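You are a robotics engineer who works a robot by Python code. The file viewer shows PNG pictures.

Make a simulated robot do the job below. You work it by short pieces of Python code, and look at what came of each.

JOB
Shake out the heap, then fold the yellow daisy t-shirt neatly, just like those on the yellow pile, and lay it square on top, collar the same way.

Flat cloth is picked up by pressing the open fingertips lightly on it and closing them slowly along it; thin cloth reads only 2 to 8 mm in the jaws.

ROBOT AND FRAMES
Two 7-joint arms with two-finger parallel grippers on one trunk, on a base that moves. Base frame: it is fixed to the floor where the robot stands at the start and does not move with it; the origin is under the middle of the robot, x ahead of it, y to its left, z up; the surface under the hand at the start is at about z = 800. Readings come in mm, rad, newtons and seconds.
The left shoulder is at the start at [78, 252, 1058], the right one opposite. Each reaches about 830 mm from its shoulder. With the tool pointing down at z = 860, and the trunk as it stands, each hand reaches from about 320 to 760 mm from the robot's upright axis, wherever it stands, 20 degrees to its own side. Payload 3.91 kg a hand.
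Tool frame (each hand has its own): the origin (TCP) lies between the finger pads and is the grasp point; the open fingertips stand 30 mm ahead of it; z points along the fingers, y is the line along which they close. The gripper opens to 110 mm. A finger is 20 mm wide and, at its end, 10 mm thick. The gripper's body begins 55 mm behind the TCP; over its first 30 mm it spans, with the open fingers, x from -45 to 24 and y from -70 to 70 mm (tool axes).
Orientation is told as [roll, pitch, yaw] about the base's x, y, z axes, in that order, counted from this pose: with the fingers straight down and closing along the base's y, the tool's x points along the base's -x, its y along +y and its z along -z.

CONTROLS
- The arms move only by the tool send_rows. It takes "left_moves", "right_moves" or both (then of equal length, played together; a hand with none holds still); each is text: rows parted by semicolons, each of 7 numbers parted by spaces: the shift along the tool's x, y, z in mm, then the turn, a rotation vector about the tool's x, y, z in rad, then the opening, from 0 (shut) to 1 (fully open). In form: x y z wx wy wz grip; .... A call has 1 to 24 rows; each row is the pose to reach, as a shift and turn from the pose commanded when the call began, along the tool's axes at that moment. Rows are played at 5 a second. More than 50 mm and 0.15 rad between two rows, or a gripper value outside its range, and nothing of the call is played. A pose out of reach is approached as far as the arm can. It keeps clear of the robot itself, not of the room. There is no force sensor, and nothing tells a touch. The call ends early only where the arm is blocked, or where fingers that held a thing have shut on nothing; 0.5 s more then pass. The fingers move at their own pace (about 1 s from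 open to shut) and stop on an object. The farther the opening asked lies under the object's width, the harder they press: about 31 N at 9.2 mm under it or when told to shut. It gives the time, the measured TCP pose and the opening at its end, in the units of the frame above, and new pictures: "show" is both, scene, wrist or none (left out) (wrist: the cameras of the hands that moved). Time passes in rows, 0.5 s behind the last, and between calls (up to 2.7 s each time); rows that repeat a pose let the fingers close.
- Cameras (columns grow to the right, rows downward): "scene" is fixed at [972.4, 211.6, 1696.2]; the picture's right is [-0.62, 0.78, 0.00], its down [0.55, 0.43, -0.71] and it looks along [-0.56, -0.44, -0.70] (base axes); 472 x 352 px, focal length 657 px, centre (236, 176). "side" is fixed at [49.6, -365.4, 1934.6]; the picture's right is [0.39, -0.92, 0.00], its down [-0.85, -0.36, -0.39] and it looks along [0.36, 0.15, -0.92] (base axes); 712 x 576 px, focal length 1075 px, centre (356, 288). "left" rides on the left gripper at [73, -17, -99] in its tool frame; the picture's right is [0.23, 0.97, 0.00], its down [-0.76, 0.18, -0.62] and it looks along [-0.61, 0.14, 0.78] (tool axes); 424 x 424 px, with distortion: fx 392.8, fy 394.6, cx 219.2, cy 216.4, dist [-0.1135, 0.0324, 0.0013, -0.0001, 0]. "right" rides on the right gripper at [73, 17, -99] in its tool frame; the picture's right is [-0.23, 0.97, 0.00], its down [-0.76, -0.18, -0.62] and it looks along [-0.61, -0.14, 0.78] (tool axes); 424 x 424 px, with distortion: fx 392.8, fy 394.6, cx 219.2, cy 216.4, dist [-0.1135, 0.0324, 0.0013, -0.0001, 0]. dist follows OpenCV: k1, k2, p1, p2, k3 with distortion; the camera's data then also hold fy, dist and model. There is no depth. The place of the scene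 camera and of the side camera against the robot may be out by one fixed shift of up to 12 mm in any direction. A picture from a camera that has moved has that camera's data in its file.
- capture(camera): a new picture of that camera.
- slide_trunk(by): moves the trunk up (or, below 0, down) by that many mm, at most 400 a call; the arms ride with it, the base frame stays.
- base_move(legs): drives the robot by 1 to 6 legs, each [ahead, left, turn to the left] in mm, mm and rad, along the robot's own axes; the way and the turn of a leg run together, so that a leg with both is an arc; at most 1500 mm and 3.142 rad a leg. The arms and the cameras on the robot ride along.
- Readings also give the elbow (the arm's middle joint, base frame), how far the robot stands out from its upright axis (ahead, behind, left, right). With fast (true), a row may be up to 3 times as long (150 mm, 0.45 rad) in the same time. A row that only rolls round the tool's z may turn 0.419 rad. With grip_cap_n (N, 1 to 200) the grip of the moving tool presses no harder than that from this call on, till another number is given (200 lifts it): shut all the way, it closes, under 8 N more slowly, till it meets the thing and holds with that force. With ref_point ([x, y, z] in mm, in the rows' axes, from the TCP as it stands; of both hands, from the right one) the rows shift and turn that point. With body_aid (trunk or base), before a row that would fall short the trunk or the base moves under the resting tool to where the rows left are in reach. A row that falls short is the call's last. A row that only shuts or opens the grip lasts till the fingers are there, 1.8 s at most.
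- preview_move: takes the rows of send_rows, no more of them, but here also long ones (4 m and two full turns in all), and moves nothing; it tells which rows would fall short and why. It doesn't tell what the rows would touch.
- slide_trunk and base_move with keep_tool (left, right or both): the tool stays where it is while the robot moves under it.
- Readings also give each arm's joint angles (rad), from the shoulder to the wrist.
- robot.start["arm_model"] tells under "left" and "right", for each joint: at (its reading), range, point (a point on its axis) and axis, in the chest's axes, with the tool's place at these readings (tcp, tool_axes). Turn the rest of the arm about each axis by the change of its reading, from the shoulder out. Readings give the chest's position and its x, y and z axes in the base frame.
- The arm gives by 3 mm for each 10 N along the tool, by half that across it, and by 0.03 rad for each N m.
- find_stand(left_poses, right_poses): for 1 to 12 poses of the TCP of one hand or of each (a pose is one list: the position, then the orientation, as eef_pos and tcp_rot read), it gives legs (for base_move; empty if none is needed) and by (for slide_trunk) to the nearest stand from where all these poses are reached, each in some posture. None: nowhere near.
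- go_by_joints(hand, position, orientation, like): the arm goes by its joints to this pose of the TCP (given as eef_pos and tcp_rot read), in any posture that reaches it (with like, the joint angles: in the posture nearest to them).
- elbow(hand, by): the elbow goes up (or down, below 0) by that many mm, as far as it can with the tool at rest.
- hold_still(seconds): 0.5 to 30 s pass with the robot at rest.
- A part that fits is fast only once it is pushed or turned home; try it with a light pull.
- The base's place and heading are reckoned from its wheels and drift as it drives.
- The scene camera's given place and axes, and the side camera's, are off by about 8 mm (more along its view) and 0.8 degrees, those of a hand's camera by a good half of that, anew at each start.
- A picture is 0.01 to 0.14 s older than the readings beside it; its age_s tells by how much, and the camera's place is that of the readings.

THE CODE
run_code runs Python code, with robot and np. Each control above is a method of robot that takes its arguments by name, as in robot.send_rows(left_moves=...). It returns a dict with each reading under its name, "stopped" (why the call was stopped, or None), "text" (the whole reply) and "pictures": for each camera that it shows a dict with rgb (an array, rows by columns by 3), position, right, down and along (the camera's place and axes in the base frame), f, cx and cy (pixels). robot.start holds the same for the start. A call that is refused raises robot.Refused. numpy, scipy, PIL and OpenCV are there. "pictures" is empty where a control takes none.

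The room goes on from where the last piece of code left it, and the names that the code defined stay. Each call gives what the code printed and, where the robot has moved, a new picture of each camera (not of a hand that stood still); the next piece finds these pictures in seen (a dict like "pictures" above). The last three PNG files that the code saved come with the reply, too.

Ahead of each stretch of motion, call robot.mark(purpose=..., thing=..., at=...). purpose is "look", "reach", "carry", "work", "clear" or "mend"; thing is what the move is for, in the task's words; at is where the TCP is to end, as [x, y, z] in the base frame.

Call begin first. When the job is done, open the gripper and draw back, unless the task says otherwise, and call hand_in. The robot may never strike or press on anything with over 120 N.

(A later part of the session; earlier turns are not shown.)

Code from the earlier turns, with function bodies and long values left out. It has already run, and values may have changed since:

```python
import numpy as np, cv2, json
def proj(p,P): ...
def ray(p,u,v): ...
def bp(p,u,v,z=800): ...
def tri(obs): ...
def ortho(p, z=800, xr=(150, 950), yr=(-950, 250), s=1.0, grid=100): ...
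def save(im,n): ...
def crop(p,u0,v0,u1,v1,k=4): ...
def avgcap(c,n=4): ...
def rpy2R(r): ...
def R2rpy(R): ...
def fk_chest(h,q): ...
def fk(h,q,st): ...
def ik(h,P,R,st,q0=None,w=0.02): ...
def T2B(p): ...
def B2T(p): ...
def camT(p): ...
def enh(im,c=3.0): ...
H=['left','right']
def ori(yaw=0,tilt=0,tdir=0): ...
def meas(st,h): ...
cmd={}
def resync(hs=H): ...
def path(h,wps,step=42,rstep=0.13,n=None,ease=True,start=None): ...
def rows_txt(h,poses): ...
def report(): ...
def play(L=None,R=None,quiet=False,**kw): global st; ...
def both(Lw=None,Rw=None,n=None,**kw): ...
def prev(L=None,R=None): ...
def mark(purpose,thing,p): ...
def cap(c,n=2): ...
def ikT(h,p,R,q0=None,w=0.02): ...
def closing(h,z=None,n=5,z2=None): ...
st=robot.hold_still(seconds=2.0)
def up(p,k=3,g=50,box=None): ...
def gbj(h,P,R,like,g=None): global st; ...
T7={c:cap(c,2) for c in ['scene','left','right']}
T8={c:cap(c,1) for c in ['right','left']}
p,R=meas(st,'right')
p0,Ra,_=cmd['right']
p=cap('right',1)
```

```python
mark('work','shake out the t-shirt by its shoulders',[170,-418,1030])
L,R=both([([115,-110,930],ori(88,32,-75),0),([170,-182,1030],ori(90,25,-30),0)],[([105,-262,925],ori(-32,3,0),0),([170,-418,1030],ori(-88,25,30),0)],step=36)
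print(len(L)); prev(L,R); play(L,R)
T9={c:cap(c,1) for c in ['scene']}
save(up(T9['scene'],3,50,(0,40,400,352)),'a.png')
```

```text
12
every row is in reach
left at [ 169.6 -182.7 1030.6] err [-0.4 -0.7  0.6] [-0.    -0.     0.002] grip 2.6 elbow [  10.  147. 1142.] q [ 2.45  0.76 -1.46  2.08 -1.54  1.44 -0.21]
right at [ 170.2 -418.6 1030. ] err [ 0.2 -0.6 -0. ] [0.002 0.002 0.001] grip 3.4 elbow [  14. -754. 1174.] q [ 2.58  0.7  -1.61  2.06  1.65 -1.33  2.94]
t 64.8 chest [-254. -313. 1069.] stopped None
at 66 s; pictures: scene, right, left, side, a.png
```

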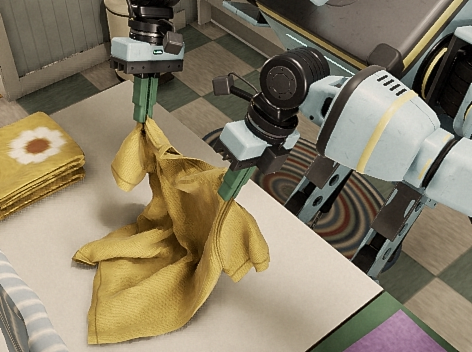

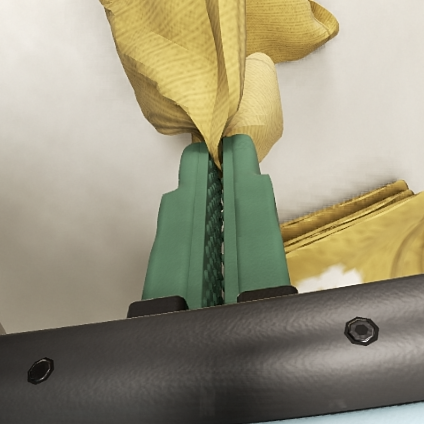

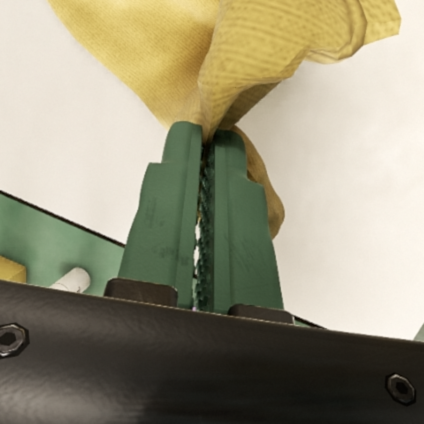

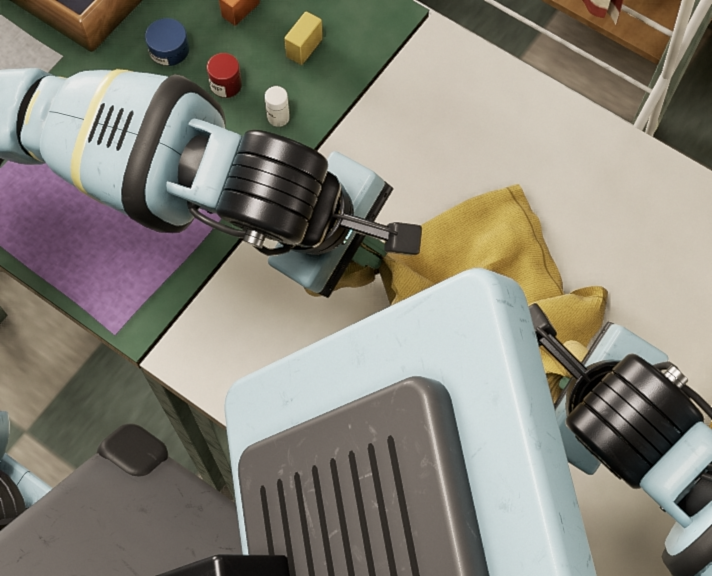

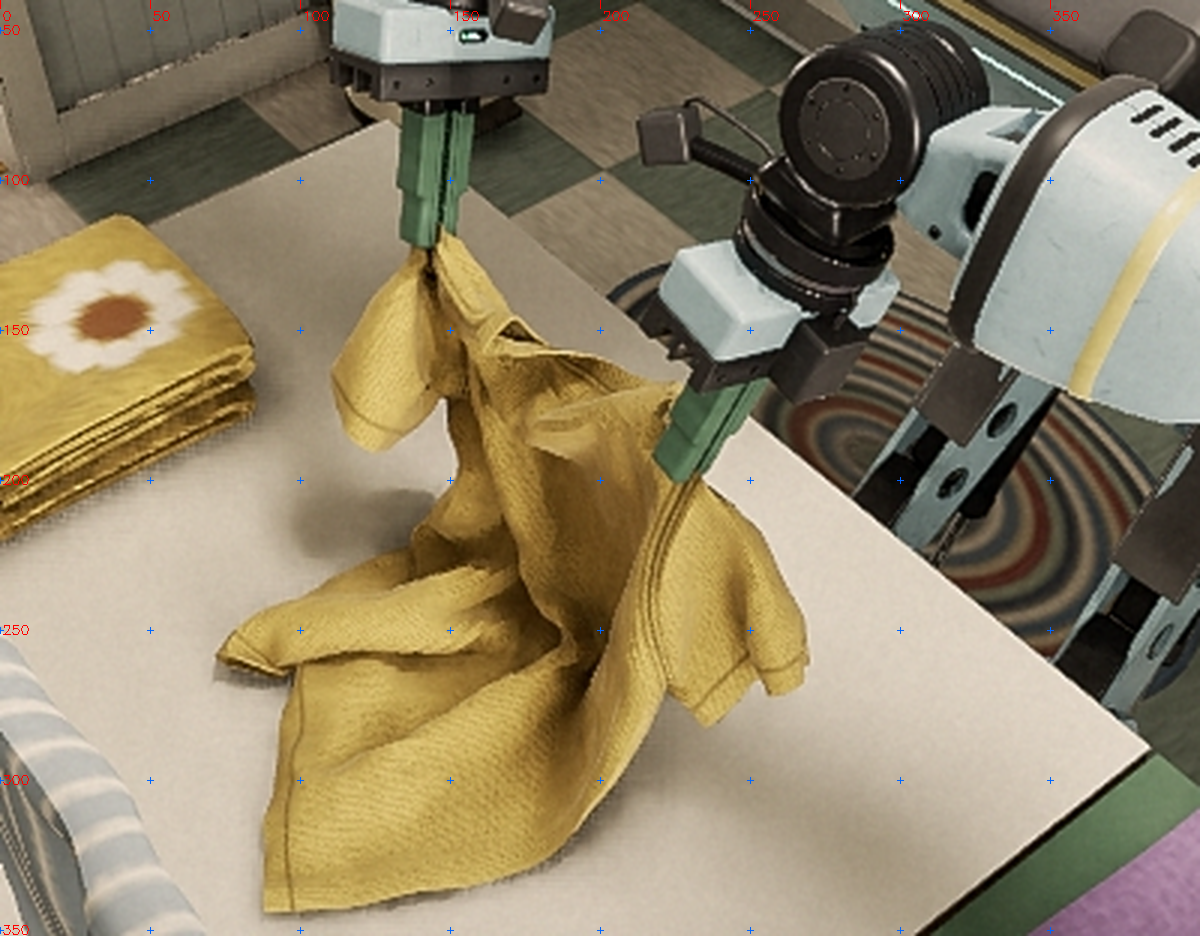

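```python
def tipw(p,R,g=0): return (np.asarray(p,float)-30*R[:,2],R,g)
def tip(h): p,R,_=cmd[h]; return p+30*R[:,2]
VC=-300
def pair(u,z,half,tilt,td=25,yaw=90,vc=None):
    vc=VC if vc is None else vc
    return tipw([u,vc+half,z],ori(yaw,tilt,-td)),tipw([u,vc-half,z],ori(-yaw,tilt,td))
W=[pair(250,1120,116,40,25,85),pair(330,1265,120,55,20,85)]
L,R=both([w[0] for w in W],[w[1] for w in W],step=40)
print(len(L)); prev(L,R)
mark('work','shake out the t-shirt by its shoulders',R[-1][0])
play(L,R)
seq=[[25,0,25],[-30,0,-30],[30,0,30],[-25,0,-25],[0,0,0],[0,0,0]]
play([(cmd['left'][0]+d,cmd['left'][1],0) for d in np.array(seq)],[(cmd['right'][0]+d,cmd['right'][1],0) for d in np.array(seq)],fast=True)
p=cap('scene',1); save(up(p,3,50,(0,0,330,320)),'a.png')
```

```text
9
every row is in reach
left at [ 306.6 -173.  1282.8] err [-0.3 -1.4  0.6] [ 0.003  0.002 -0.003] grip 2.6 elbow [  13.   90. 1220.] q [ 2.68  0.56 -1.33  1.43 -1.7   1.34 -0.7 ]
right at [ 306.8 -428.4 1282.1] err [-0.2 -0.  -0.1] [-0.001  0.003 -0.002] grip 3.4 elbow [  20. -699. 1225.] q [ 2.69  0.5  -1.35  1.42  1.43 -1.35  2.49]
t 68.5 chest [-254. -313. 1069.] stopped None
left at [ 306.3 -172.5 1282.3] err [-0.6 -0.9  0.1] [ 0.001  0.002 -0.003] grip 2.6 elbow [  12.   91. 1221.] q [ 2.69  0.56 -1.34  1.44 -1.69  1.34 -0.7 ]
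right at [ 306.8 -428.7 1282.1] err [-0.1 -0.3 -0.1] [-0.    -0.002 -0.002] grip 3.4 elbow [  25. -698. 1218.] q [ 2.66  0.5  -1.29  1.42  1.39 -1.37  2.48]
t 71.0 chest [-253. -313. 1069.] stopped None
at 72 s; pictures: scene, right, left, side, a.png
```

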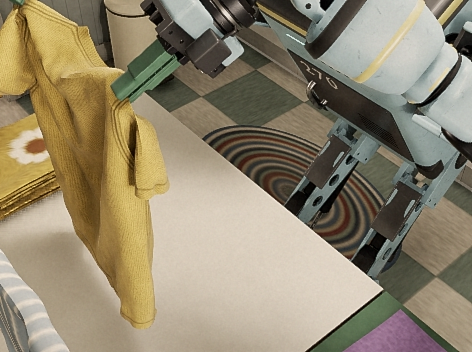

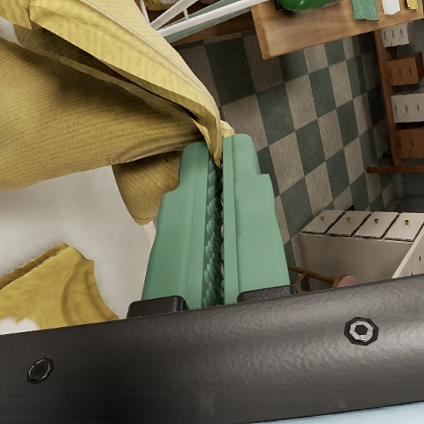

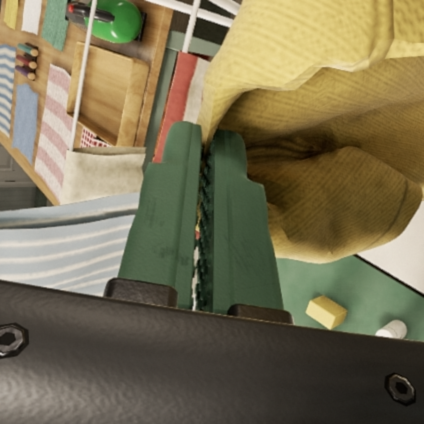

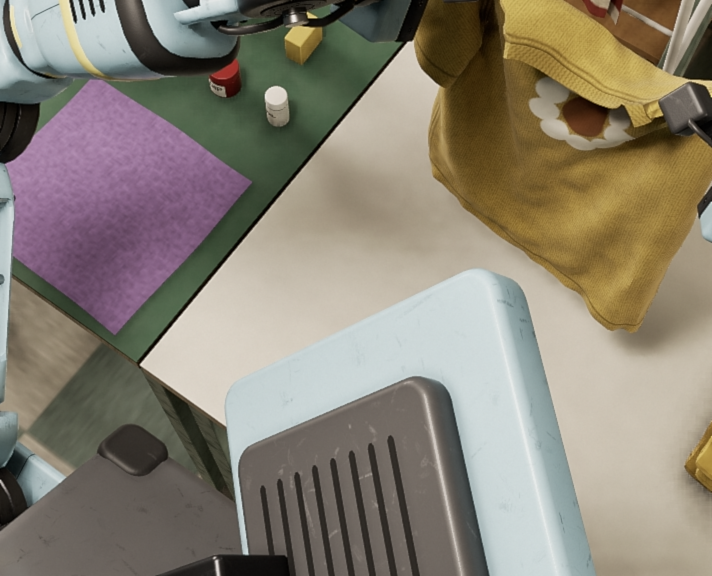

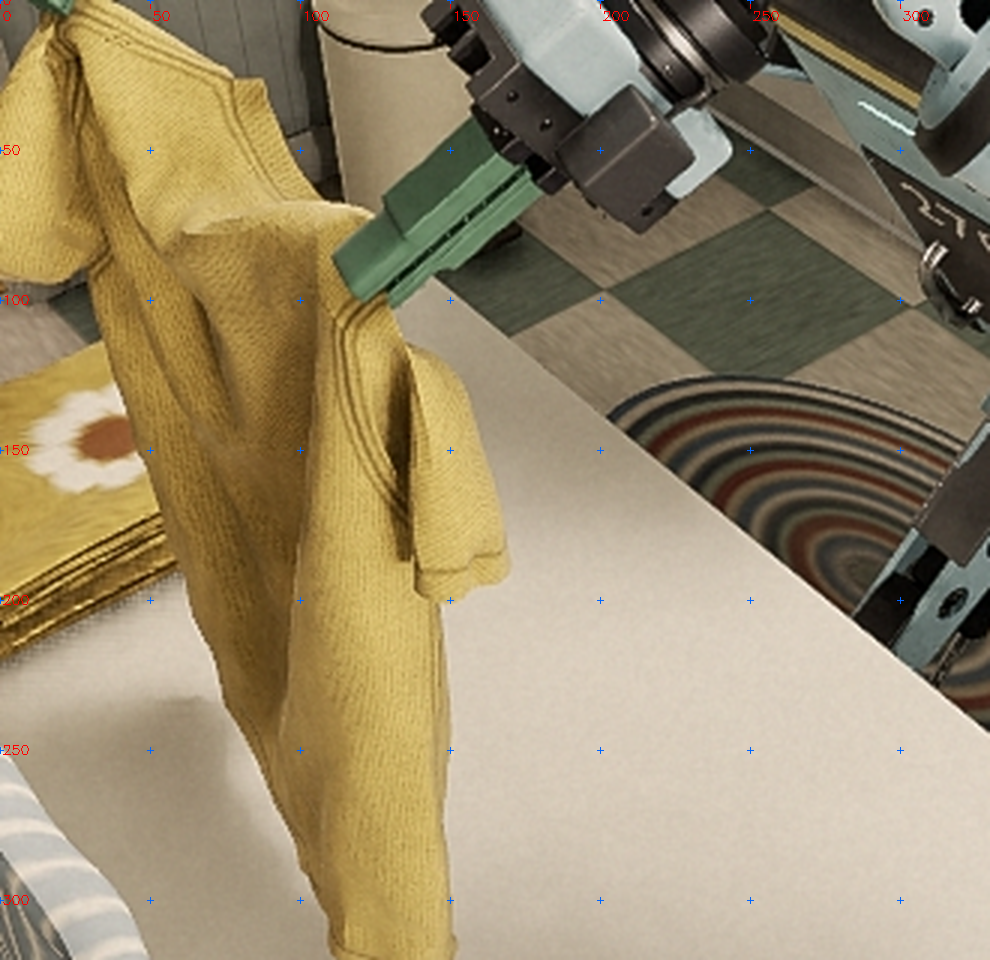

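```python
T10={c:cap(c,1) for c in ['scene','side','left','right']}
save(up(T10['side'],3,50,(380,0,712,350)),'a.png'); save(up(T10['scene'],3,50,(0,0,330,352)),'b.png'); save(np.hstack([up(T10['left'],2,50,(0,0,424,350)),up(T10['right'],2,50,(0,0,424,350))]),'c.png')
for h in H: print(tip(h),proj(T10['scene'],tip(h)))
```

```text
[ 330. -180. 1265.] [120.87775389  90.51997223]
[ 330. -420. 1265.] [18.70403084  3.28210071]
at 74 s; pictures: a.png, b.png, c.png
```

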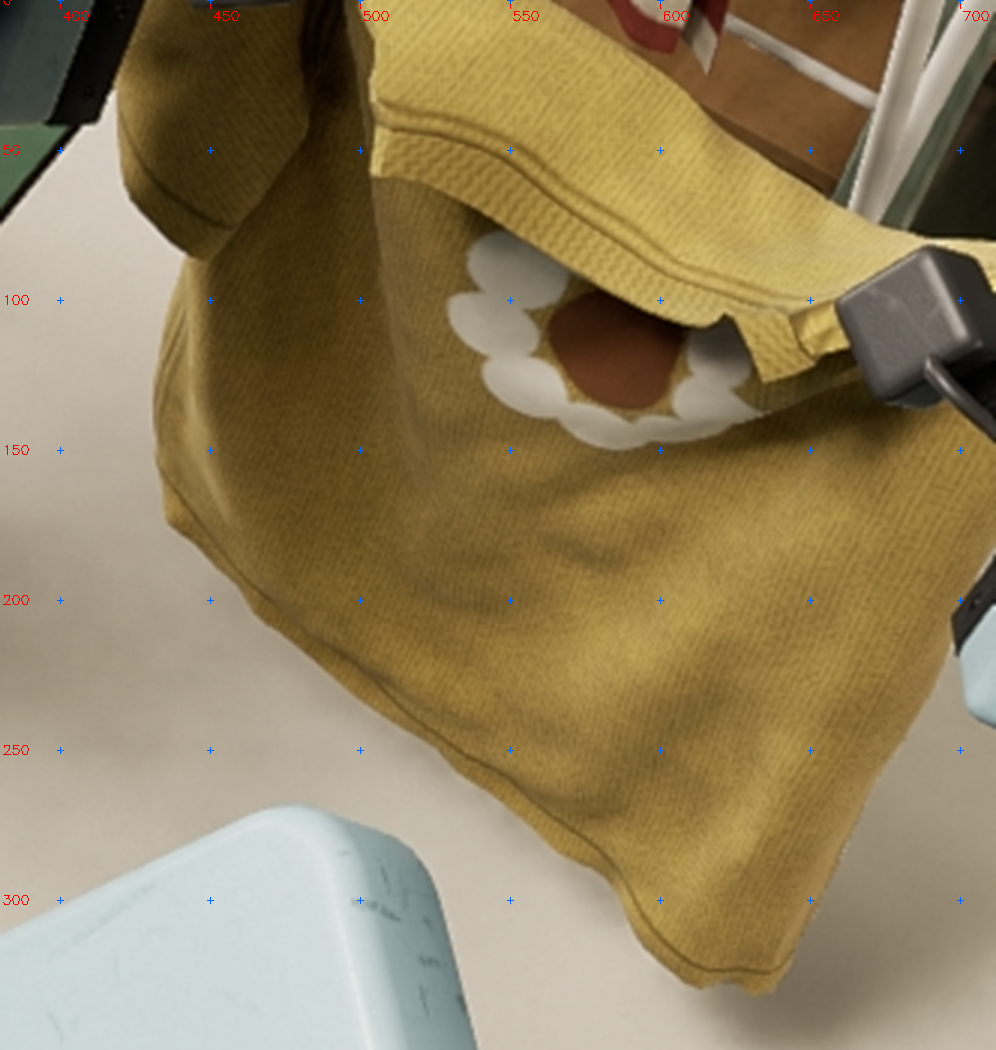

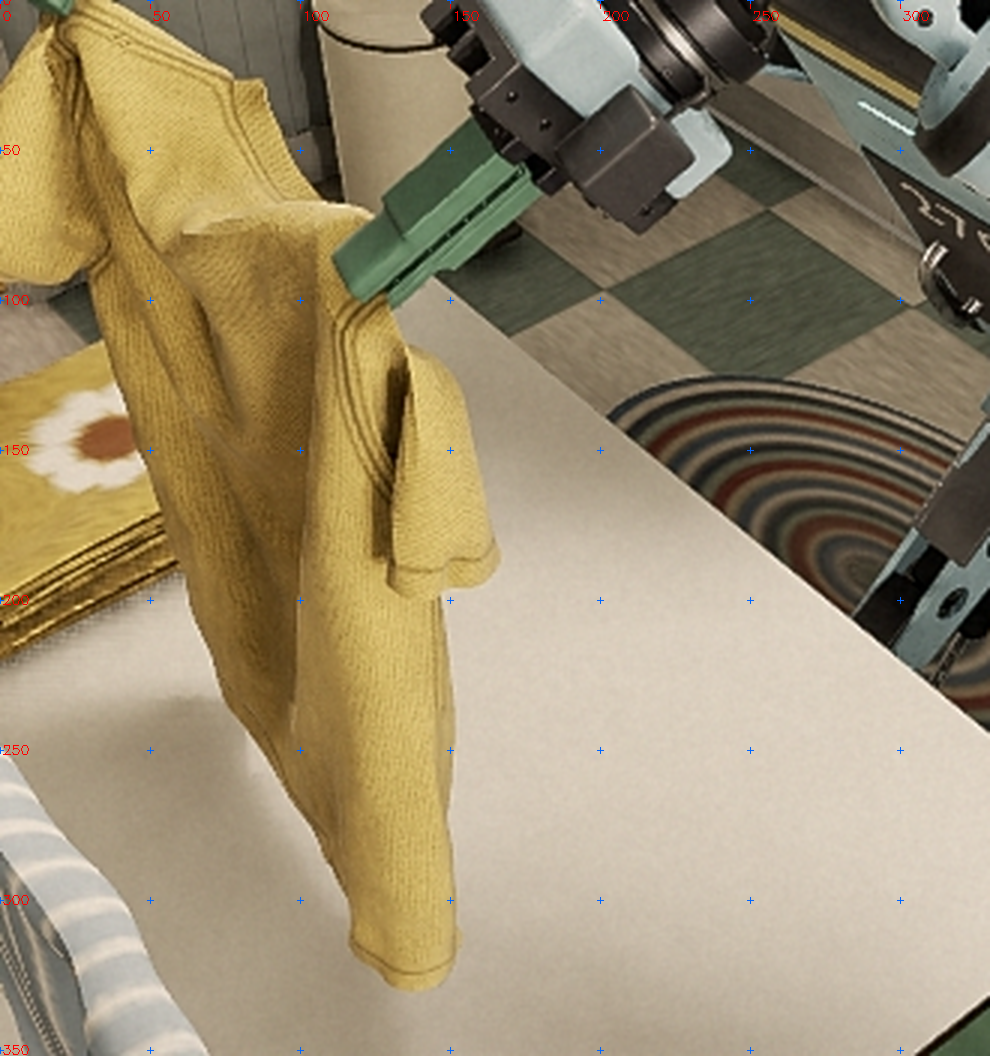

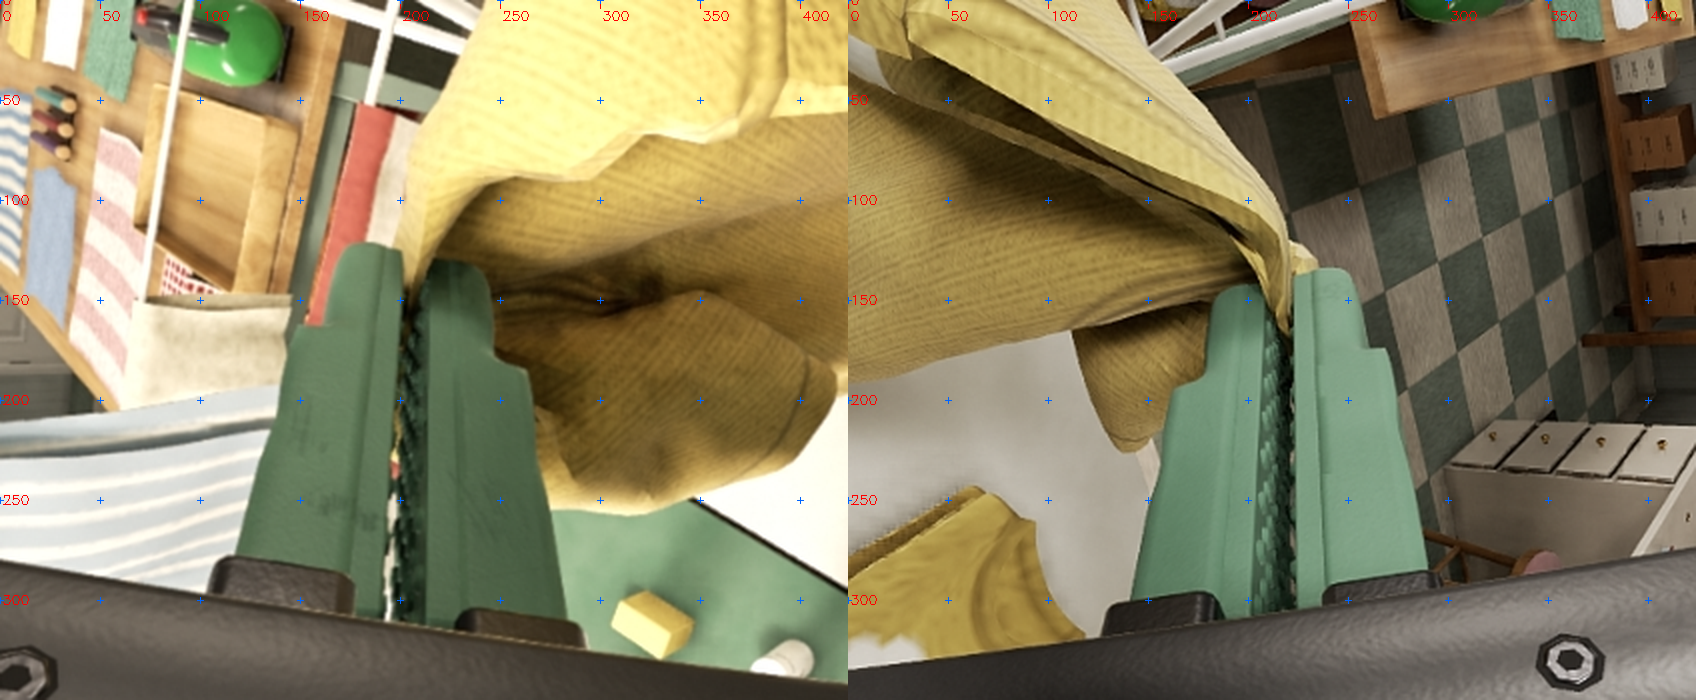

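```python
print(tri([(T10['scene'],138,329),(T10['side'],436,174)]))
print(tri([(T10['scene'],88,27),(T10['side'],635,127)]))
c=T10['left']; print(c['position'])
for px in [(10,210),(70,203),(130,195),(70,235),(70,280)]:
    d=ray(c,*px); n=np.array([1,0,-149/876]); t=(np.array([601,0,1696])-c['position'])@n/(d@n); print(px,(c['position']+t*d).round())
for u,tl,td,yw in [(0,15,60,65),(0,25,80,65),(0,10,0,60),(20,15,60,65),(0,30,40,70)]:
    l,r=pair(u,835,130,tl,td,yw)
    print(u,tl,td,yw,ikT('left',l[0],l[1])[0].round(2),ikT('right',r[0],r[1])[0].round(2))
    W=[pair(400,1215,130,55,20,85),pair(200,990,130,35,35,80),(l,r)]
    L,R=both([w[0] for w in W],[w[1] for w in W],step=36); prev(L,R)
```

```text
(array([ 363.06042015, -155.89912358,  856.70085679]), [array([6.8, 1. ]), array([ 8.5, -2.5])])
(array([ 277.07331847, -344.33675185, 1245.23230028]), [array([-0.3, -0.1]), array([-0.6,  0.3])])
[ 226.69494481 -213.70571353 1368.1       ]
(10, 210) [ 530.  -65. 1278.]
(70, 203) [ 522.  -73. 1231.]
(130, 195) [ 513.  -83. 1179.]
(70, 235) [ 521.  -41. 1228.]
(70, 280) [ 520.    7. 1222.]
0 15 60 65 [ 2.25  0.86 -1.72  2.48 -1.61  1.28 -0.4 ] [ 2.18  0.76 -1.65  2.48  1.48 -1.33  2.86]
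left hand would fall short: row 17, 18, 19 (row 17: joint 4 at its end (1 is at the shoulder); short by 24.0 mm and 0.035 rad; the last pose is in reach with the trunk moved by 100.0 mm; with body_aid the robot looks for a place from which the rows are in reach)
right hand would fall short: row 17, 18, 19 (row 17: joint 4 at its end (1 is at the shoulder); short by 13.0 mm and 0.017 rad; the last pose is in reach with the trunk moved by 100.0 mm; with body_aid the robot looks for a place from which the rows are in reach)
0 25 80 65 [ 2.17  1.07 -1.71  2.48 -1.54  1.07 -0.65] [ 2.07  0.96 -1.6   2.48  1.53 -1.14  2.62]
left hand would fall short: row 17, 18, 19 (row 17: joint 4 at its end (1 is at the shoulder); short by 19.0 mm and 0.035 rad; the last pose is in reach with the trunk moved by 100.0 mm; with body_aid the robot looks for a place from which the rows are in reach)
right hand would fall short: row 17, 18, 19 (row 17: joint 4 at its end (1 is at the shoulder); short by 13.0 mm and 0.017 rad; the last pose is in reach with the trunk moved by 100.0 mm; with body_aid the robot looks for a place from which the rows are in reach)
0 10 0 60 [ 2.34  0.63 -1.78  2.48 -1.62  1.46 -0.24] [ 2.06  0.55 -1.53  2.48  1.43 -1.7   2.97]
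left hand would fall short: row 17, 18, 19 (row 17: joint 4 at its end (1 is at the shoulder); short by 14.0 mm and 0.017 rad; the last pose is in reach with the trunk moved by 100.0 mm; with body_aid the robot looks for a place from which the rows are in reach)
right hand would fall short: row 18, 19 (row 18: joint 4 at its end (1 is at the shoulder); short by 30.0 mm and 0.07 rad; the last pose is in reach with the trunk moved by 100.0 mm; with body_aid the robot looks for a place from which the rows are in reach)
20 15 60 65 [ 2.24  0.89 -1.72  2.48 -1.65  1.27 -0.41] [ 2.21  0.79 -1.68  2.48  1.44 -1.3   2.84]
left hand would fall short: row 17, 18 (row 17: joint 4 at its end (1 is at the shoulder); short by 25.0 mm and 0.052 rad; the last pose is in reach with the trunk moved by 100.0 mm; with body_aid the robot looks for a place from which the rows are in reach)
right hand would fall short: row 17, 18 (row 17: joint 4 at its end (1 is at the shoulder); short by 13.0 mm and 0.017 rad; the last pose is in reach with the trunk moved by 50.0 mm; with body_aid the robot looks for a place from which the rows are in reach)
0 30 40 70 [ 2.14  0.93 -1.67  2.48 -1.78  1.21 -0.38] [ 2.27  0.76 -1.79  2.48  1.32 -1.19  2.97]
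left hand would fall short: row 15, 16, 17, 18, 19 (row 15: joint 4 at its end (1 is at the shoulder); short by 9.0 mm and 0.0 rad; the last pose is in reach with the trunk moved by 150.0 mm; with body_aid the robot looks for a place from which the rows are in reach)
right hand would fall short: row 15, 16, 17, 18, 19 (row 15: joint 4, 7 at its end (1 is at the shoulder); short by 4.0 mm and 0.0 rad; the last pose is in reach with the trunk moved by 150.0 mm; with body_aid the robot looks for a place from which the rows are in reach)
at 74 s; pictures: scene, side
```

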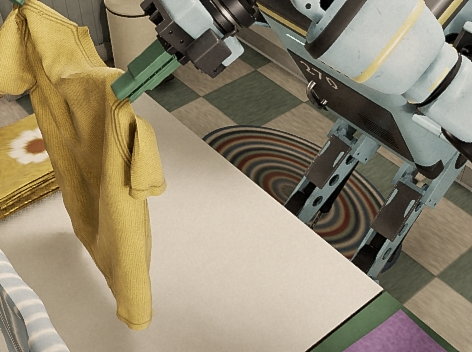

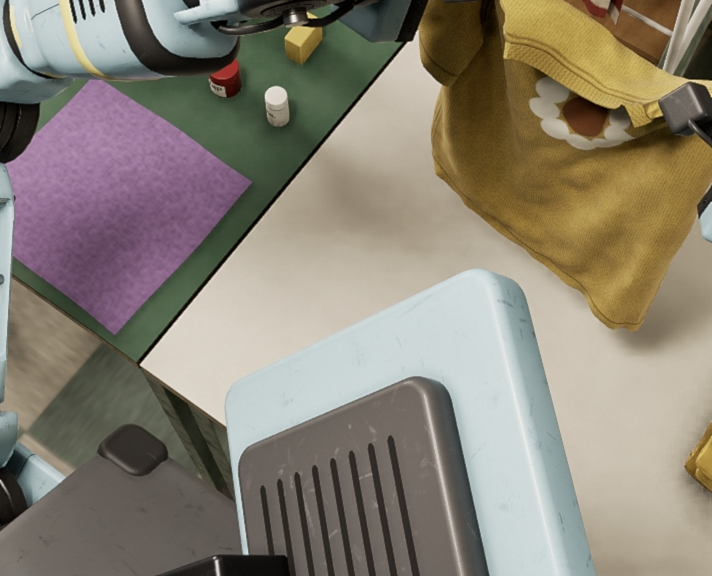

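```python
def laypath(u,tl,td,yw,z=822):
    W=[pair(440,1240,132,55,15,85),pair(395,1195,132,50,15,85),pair(205,1010,132,25,15,78),pair(75,890,132,3,90,yw),pair(u+22,z+22,132,tl*0.7,td,yw),pair(u,z,132,tl,td,yw)]
    return both([w[0] for w in W],[w[1] for w in W],step=36)
for a in [(0,10,180,65),(0,15,180,65),(0,15,160,70),(0,20,180,75)]:
    L,R=laypath(*a); print(a,len(L),ikT('right',*R[-1][:2])[0].round(2)); prev(L,R)
```

```text
(0, 10, 180, 65) 21 [ 2.22  0.64 -1.73  2.34  1.72 -1.43  2.82]
every row is in reach
(0, 15, 180, 65) 21 [ 2.2   0.64 -1.72  2.28  1.8  -1.44  2.75]
every row is in reach
(0, 15, 160, 70) 21 [ 2.18  0.71 -1.7   2.32  1.77 -1.38  2.8 ]
every row is in reach
(0, 20, 180, 75) 21 [ 2.19  0.63 -1.72  2.22  1.88 -1.45  2.85]
every row is in reach
at 74 s; pictures: scene, side
```

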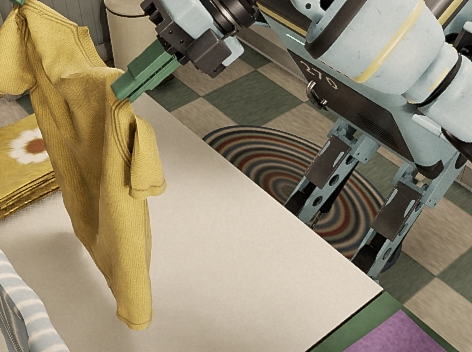

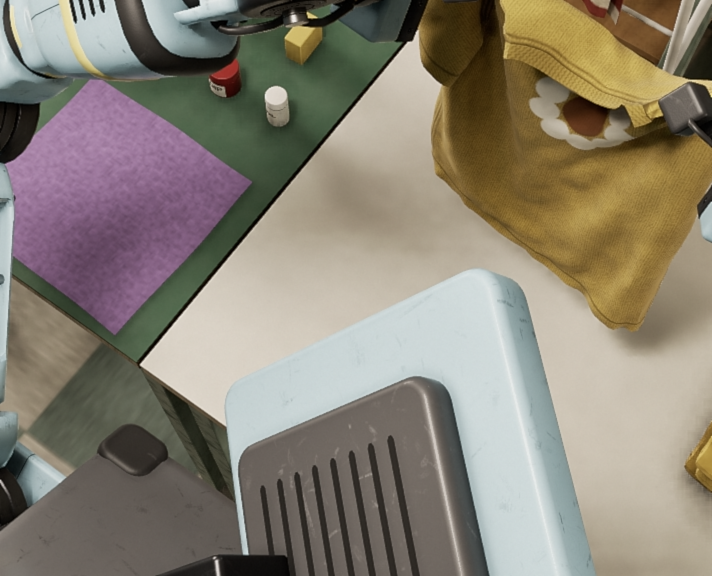

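```python
VC=-308
L,R=laypath(2,14,180,70); print(len(L))
mark('work','lay the t-shirt flat, face down',R[-1][0])
play(L,R)
T11={c:cap(c,2) for c in ['scene','side']}
save(np.hstack([ortho(T11[c],812,(-60,500),(-580,-40),1.7,50) for c in ['scene','side']]),'a.png')
```

```text
21
left at [   8.6 -177.3  851.4] err [-0.7 -1.3  0.3] [-0.001 -0.004 -0.001] grip 2.4 elbow [  37.  129. 1067.] q [ 2.17  0.69 -1.7   2.31 -1.38  1.47 -0.33]
right at [   8.6 -440.6  851.1] err [-0.6 -0.6 -0. ] [0.001 0.    0.   ] grip 3.4 elbow [  43. -749. 1051.] q [ 2.11  0.67 -1.63  2.3   1.75 -1.51  2.84]
t 78.8 chest [-254. -313. 1071.] stopped None
at 79 s; pictures: scene, right, left, side, a.png
```

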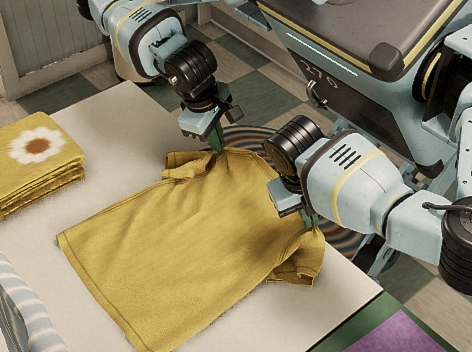

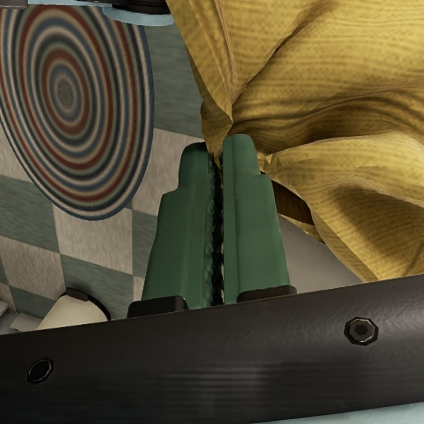

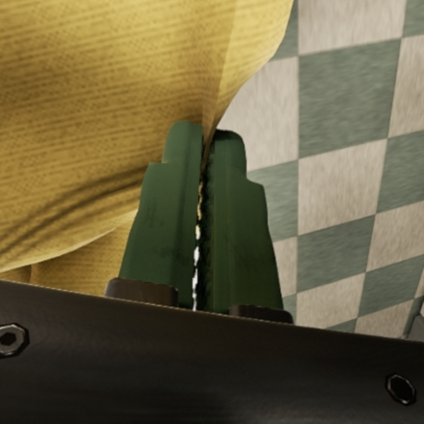

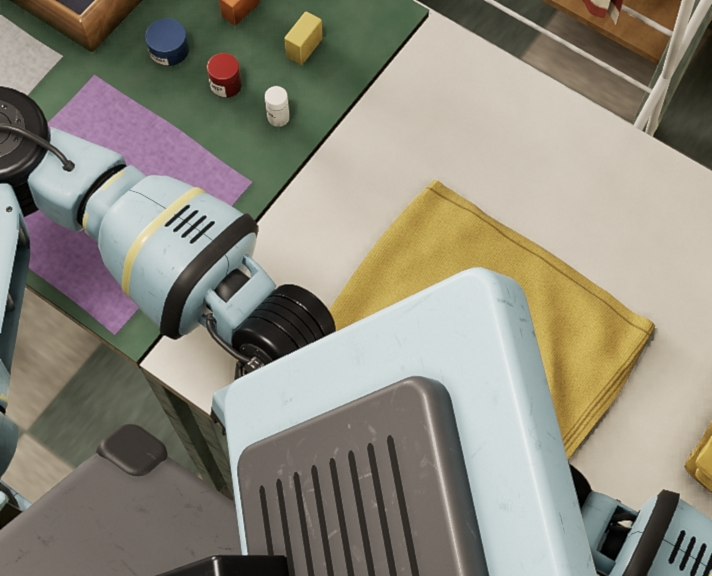

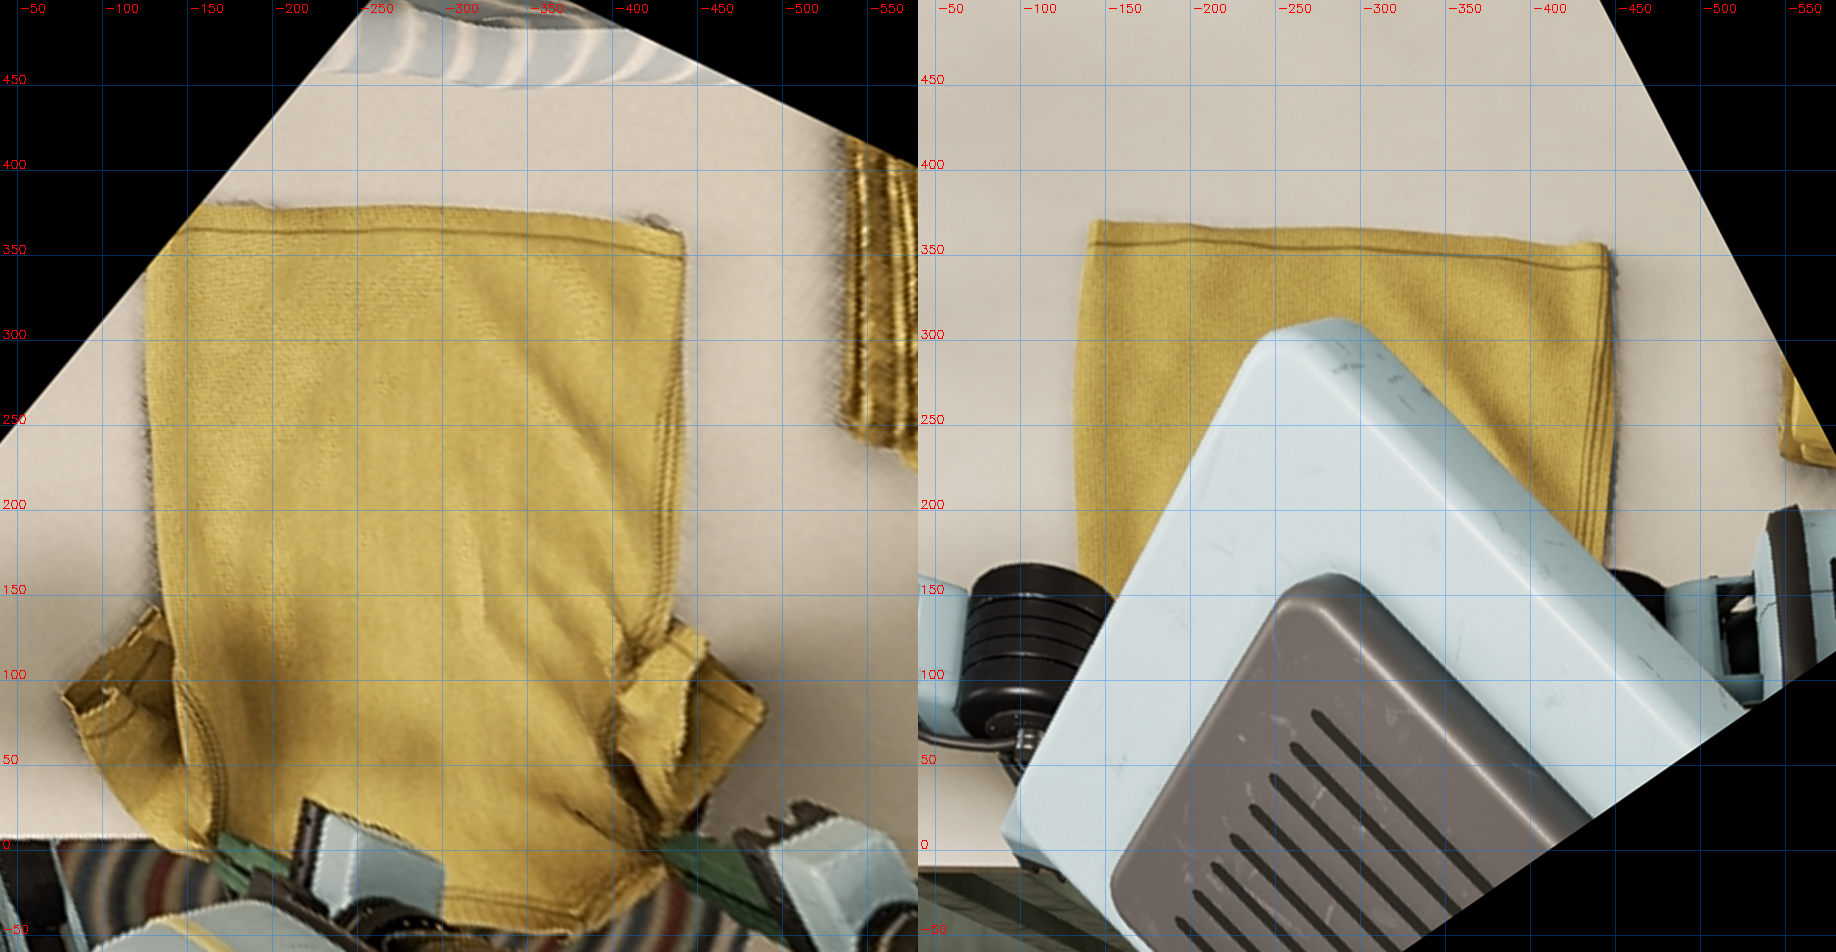

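```python
mark('reach','left sleeve and hem corner of the t-shirt',[45,-110,935])
def rel(h,g=0.25,dz=0):
    p,R,_=cmd[h]; return [(p+[0,0,dz],R,g)]
Lp=rel('left',0.25,-3); Rp=rel('right',0.25,-3)
Lw=[([12,-170,895],ori(68,12,180),0.3),([40,-112,935],ori(55),0.42)]
Rw=[([22,-435,900],ori(-62,12,180),0.3),([110,-380,945],ori(-20),0.42),([240,-240,945],ori(18,15,18),0.42)]
R2=path('right',Rw,start=Rp[-1]); L2=path('left',Lw,start=Lp[-1],n=7)
prev(Lp+L2+[L2[-1]]*(len(R2)-7),Rp+R2)
play(Lp+L2,Rp+R2)
T12={c:cap(c,2) for c in ['scene','left','right']}
save(np.hstack([up(T12['left'],2,50,(0,0,424,330)),up(T12['right'],2,50,(0,0,424,330))]),'a.png')
save(ortho(T12['scene'],810,(-80,420),(-560,-40),2,50),'b.png')
save(np.hstack([ortho(T12['left'],812,(-40,200),(-220,-20),3.5,50),ortho(T12['right'],810,(200,440),(-380,-80),3.5,50)]),'c.png')
```

```text
every row is in reach
left at [  39.3 -112.9  935.2] err [-0.7 -0.9  0.2] [ 0.002 -0.001 -0.004] grip 47.5 elbow [ -21.  189. 1107.] q [ 2.35  0.93 -1.55  2.4  -1.34  1.61 -0.72]
right at [ 239.9 -240.2  945.1] err [-0.1 -0.2  0.1] [-0.001  0.002 -0.004] grip 45.8 elbow [  95. -546. 1101.] q [ 2.26  0.04 -1.52  1.37  1.46 -1.52  1.03]
t 82.6 chest [-254. -313. 1069.] stopped None
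at 83 s; pictures: scene, right, left, side, a.png, b.png, c.png
```

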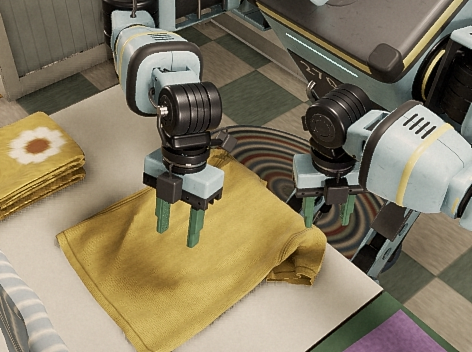

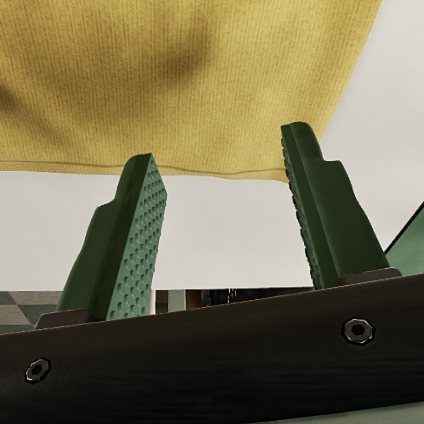

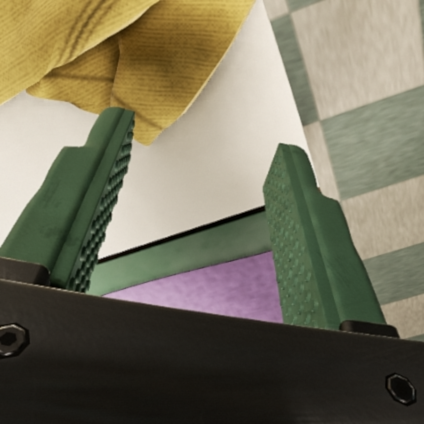

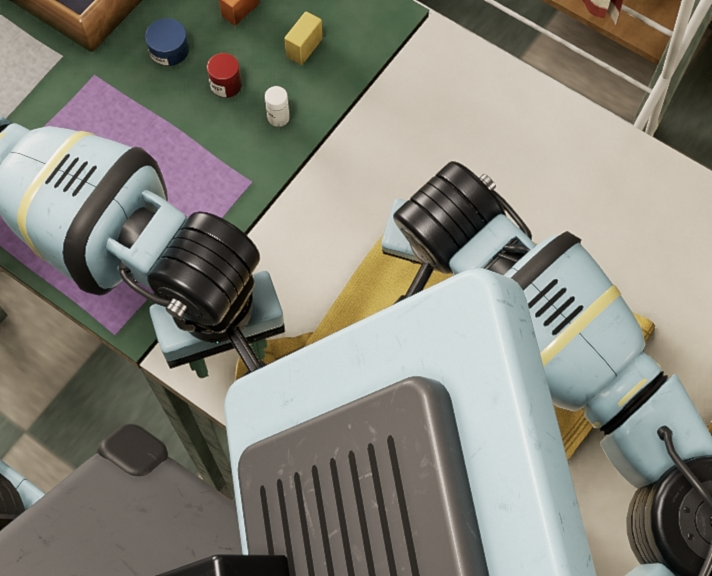

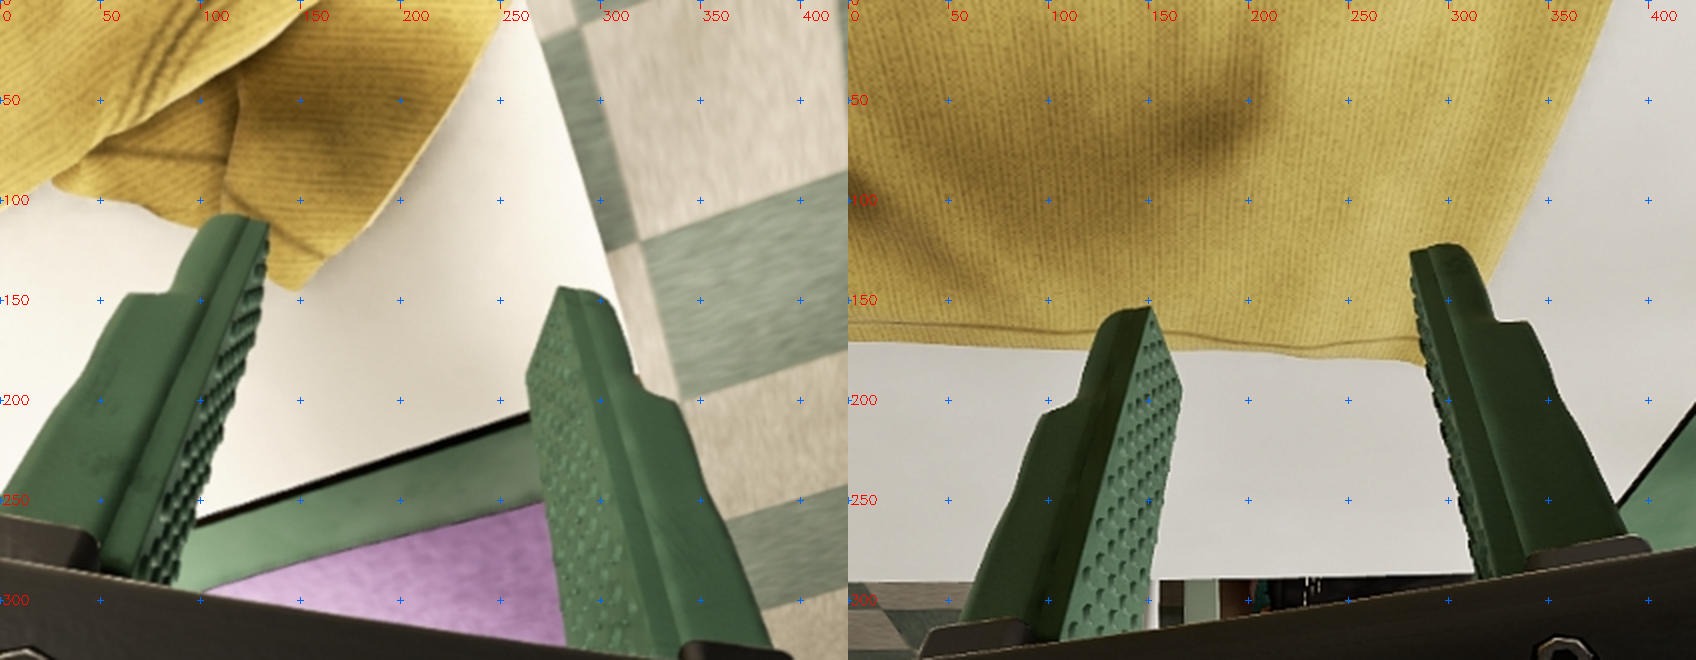

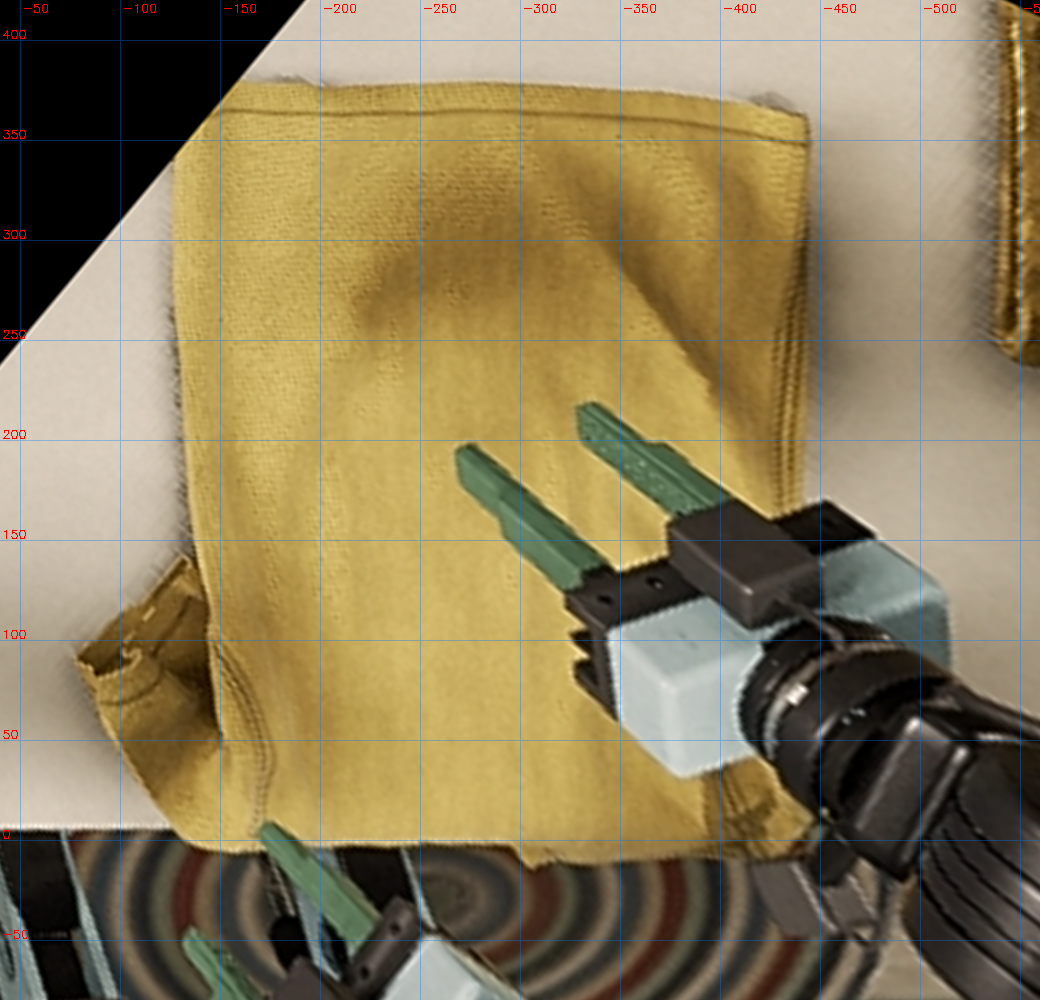

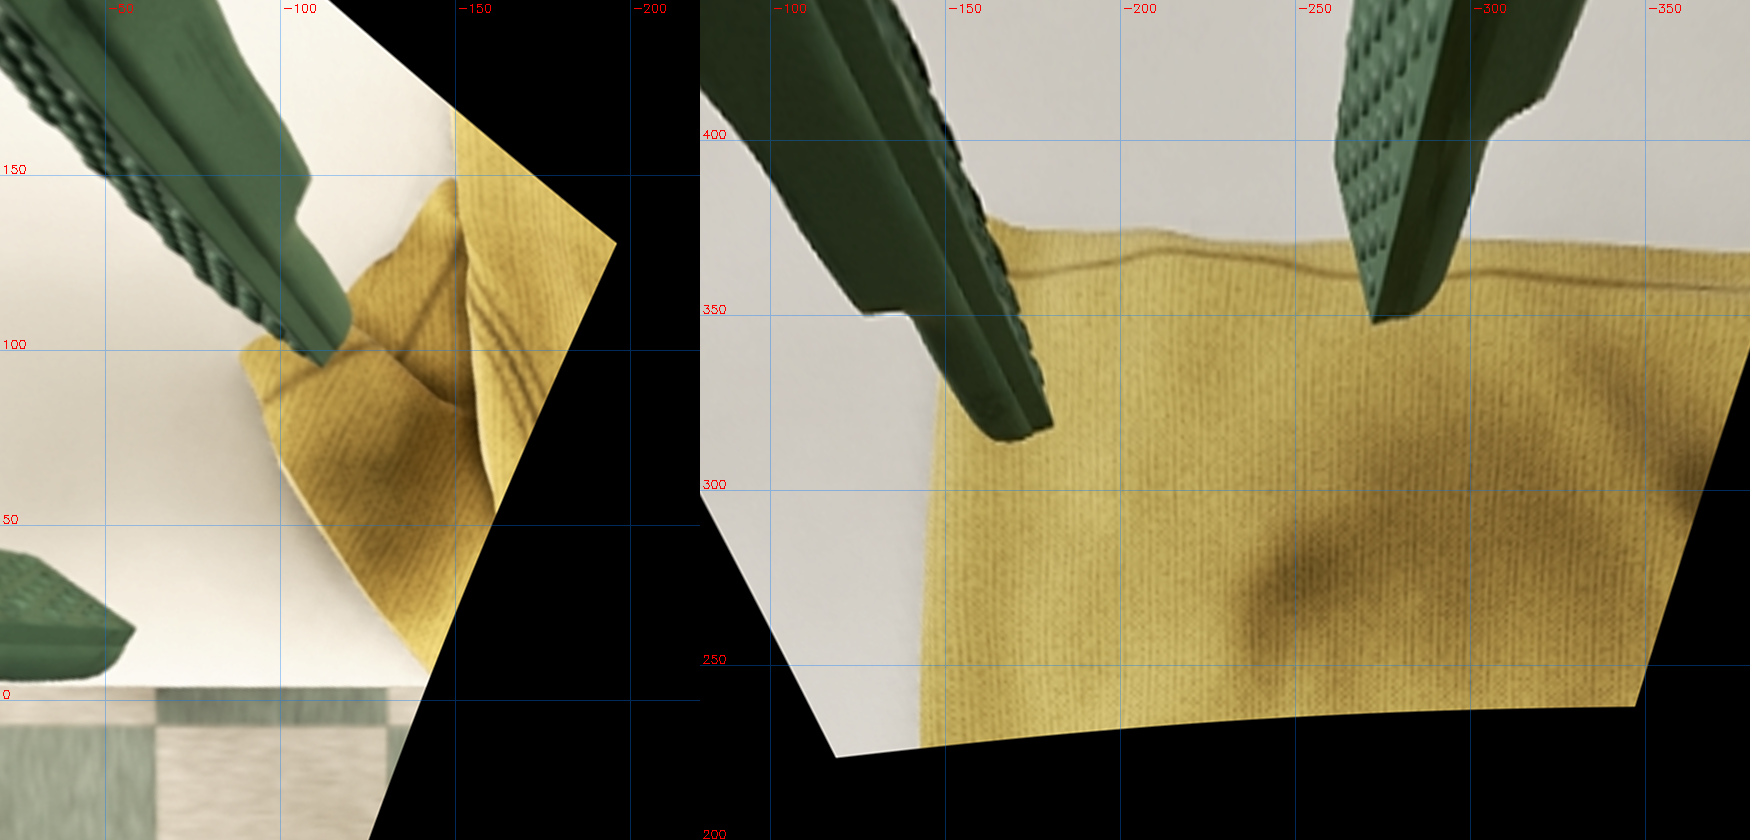

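```python
# pixel offsets of the hand cameras from the seen fingertip corners
OFF={}
for h,obs in [('left',[(134,110),(279,143)]),('right',[(151,153),(281,126)])]:
    p,R=meas(st,h); w=st[h+'_grip_width']
    pr=[proj(T12[h],p+30*R[:,2]+10*R[:,0]+sg*w/2*R[:,1]) for sg in (-1,1)]
    print(h,np.round(pr,1),obs); OFF[h]=np.mean(np.array(obs)-pr,0)
print(OFF)
SH={'scene':np.array([-4,-14,0.]),'side':np.array([8,-10,0.])}
def cap(c,n=2):
    p=camT(avgcap(c,n))
    if c in OFF: p['cx']+=OFF[c][0]; p['cy']+=OFF[c][1]
    else: p['position']=p['position']+SH[c]
    return p
ZT=805.5
mark('reach','hem corners of the t-shirt',[350,-158,885])
L,R=both([([200,-135,940],ori(30,6,0),0.38),tipw([352,-158,850],ori(5,12,0),0.38)],[tipw([338,-449,850],ori(0,12,0),0.38)])
print(len(L)); prev(L,R); play(L,R)
T13={c:cap(c,2) for c in ['scene','left','right']}
save(np.hstack([up(T13['left'],2,50,(0,0,424,330)),up(T13['right'],2,50,(0,0,424,330))]),'a.png')
save(np.hstack([ortho(T13['left'],811,(290,420),(-230,-90),5,20),ortho(T13['right'],811,(290,420),(-520,-380),5,20)]),'c.png')
```

```text
left [[161.7 121.5]
 [288.7 148.7]] [(134, 110), (279, 143)]
right [[151.1 147.6]
 [274.  121.6]] [(151, 153), (281, 126)]
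{'left': array([-18.69699237,  -8.56776347]), 'right': array([3.41636961, 4.88535136])}
9
every row is in reach
left at [ 346.  -158.7  879.8] err [ 0.3 -0.7  0.5] [-0.003  0.002 -0.001] grip 41.3 elbow [  78.   49. 1069.] q [ 2.17  0.42 -1.61  1.25 -1.69  1.42 -2.21]
right at [ 331.7 -449.1  879.5] err [-0.1 -0.1  0.2] [ 0.003 -0.002  0.001] grip 42.7 elbow [  79. -674. 1061.] q [ 2.14  0.42 -1.56  1.33  1.4  -1.45  0.92]
t 84.9 chest [-254. -313. 1070.] stopped None
at 85 s; pictures: scene, right, left, side, a.png, c.png
```

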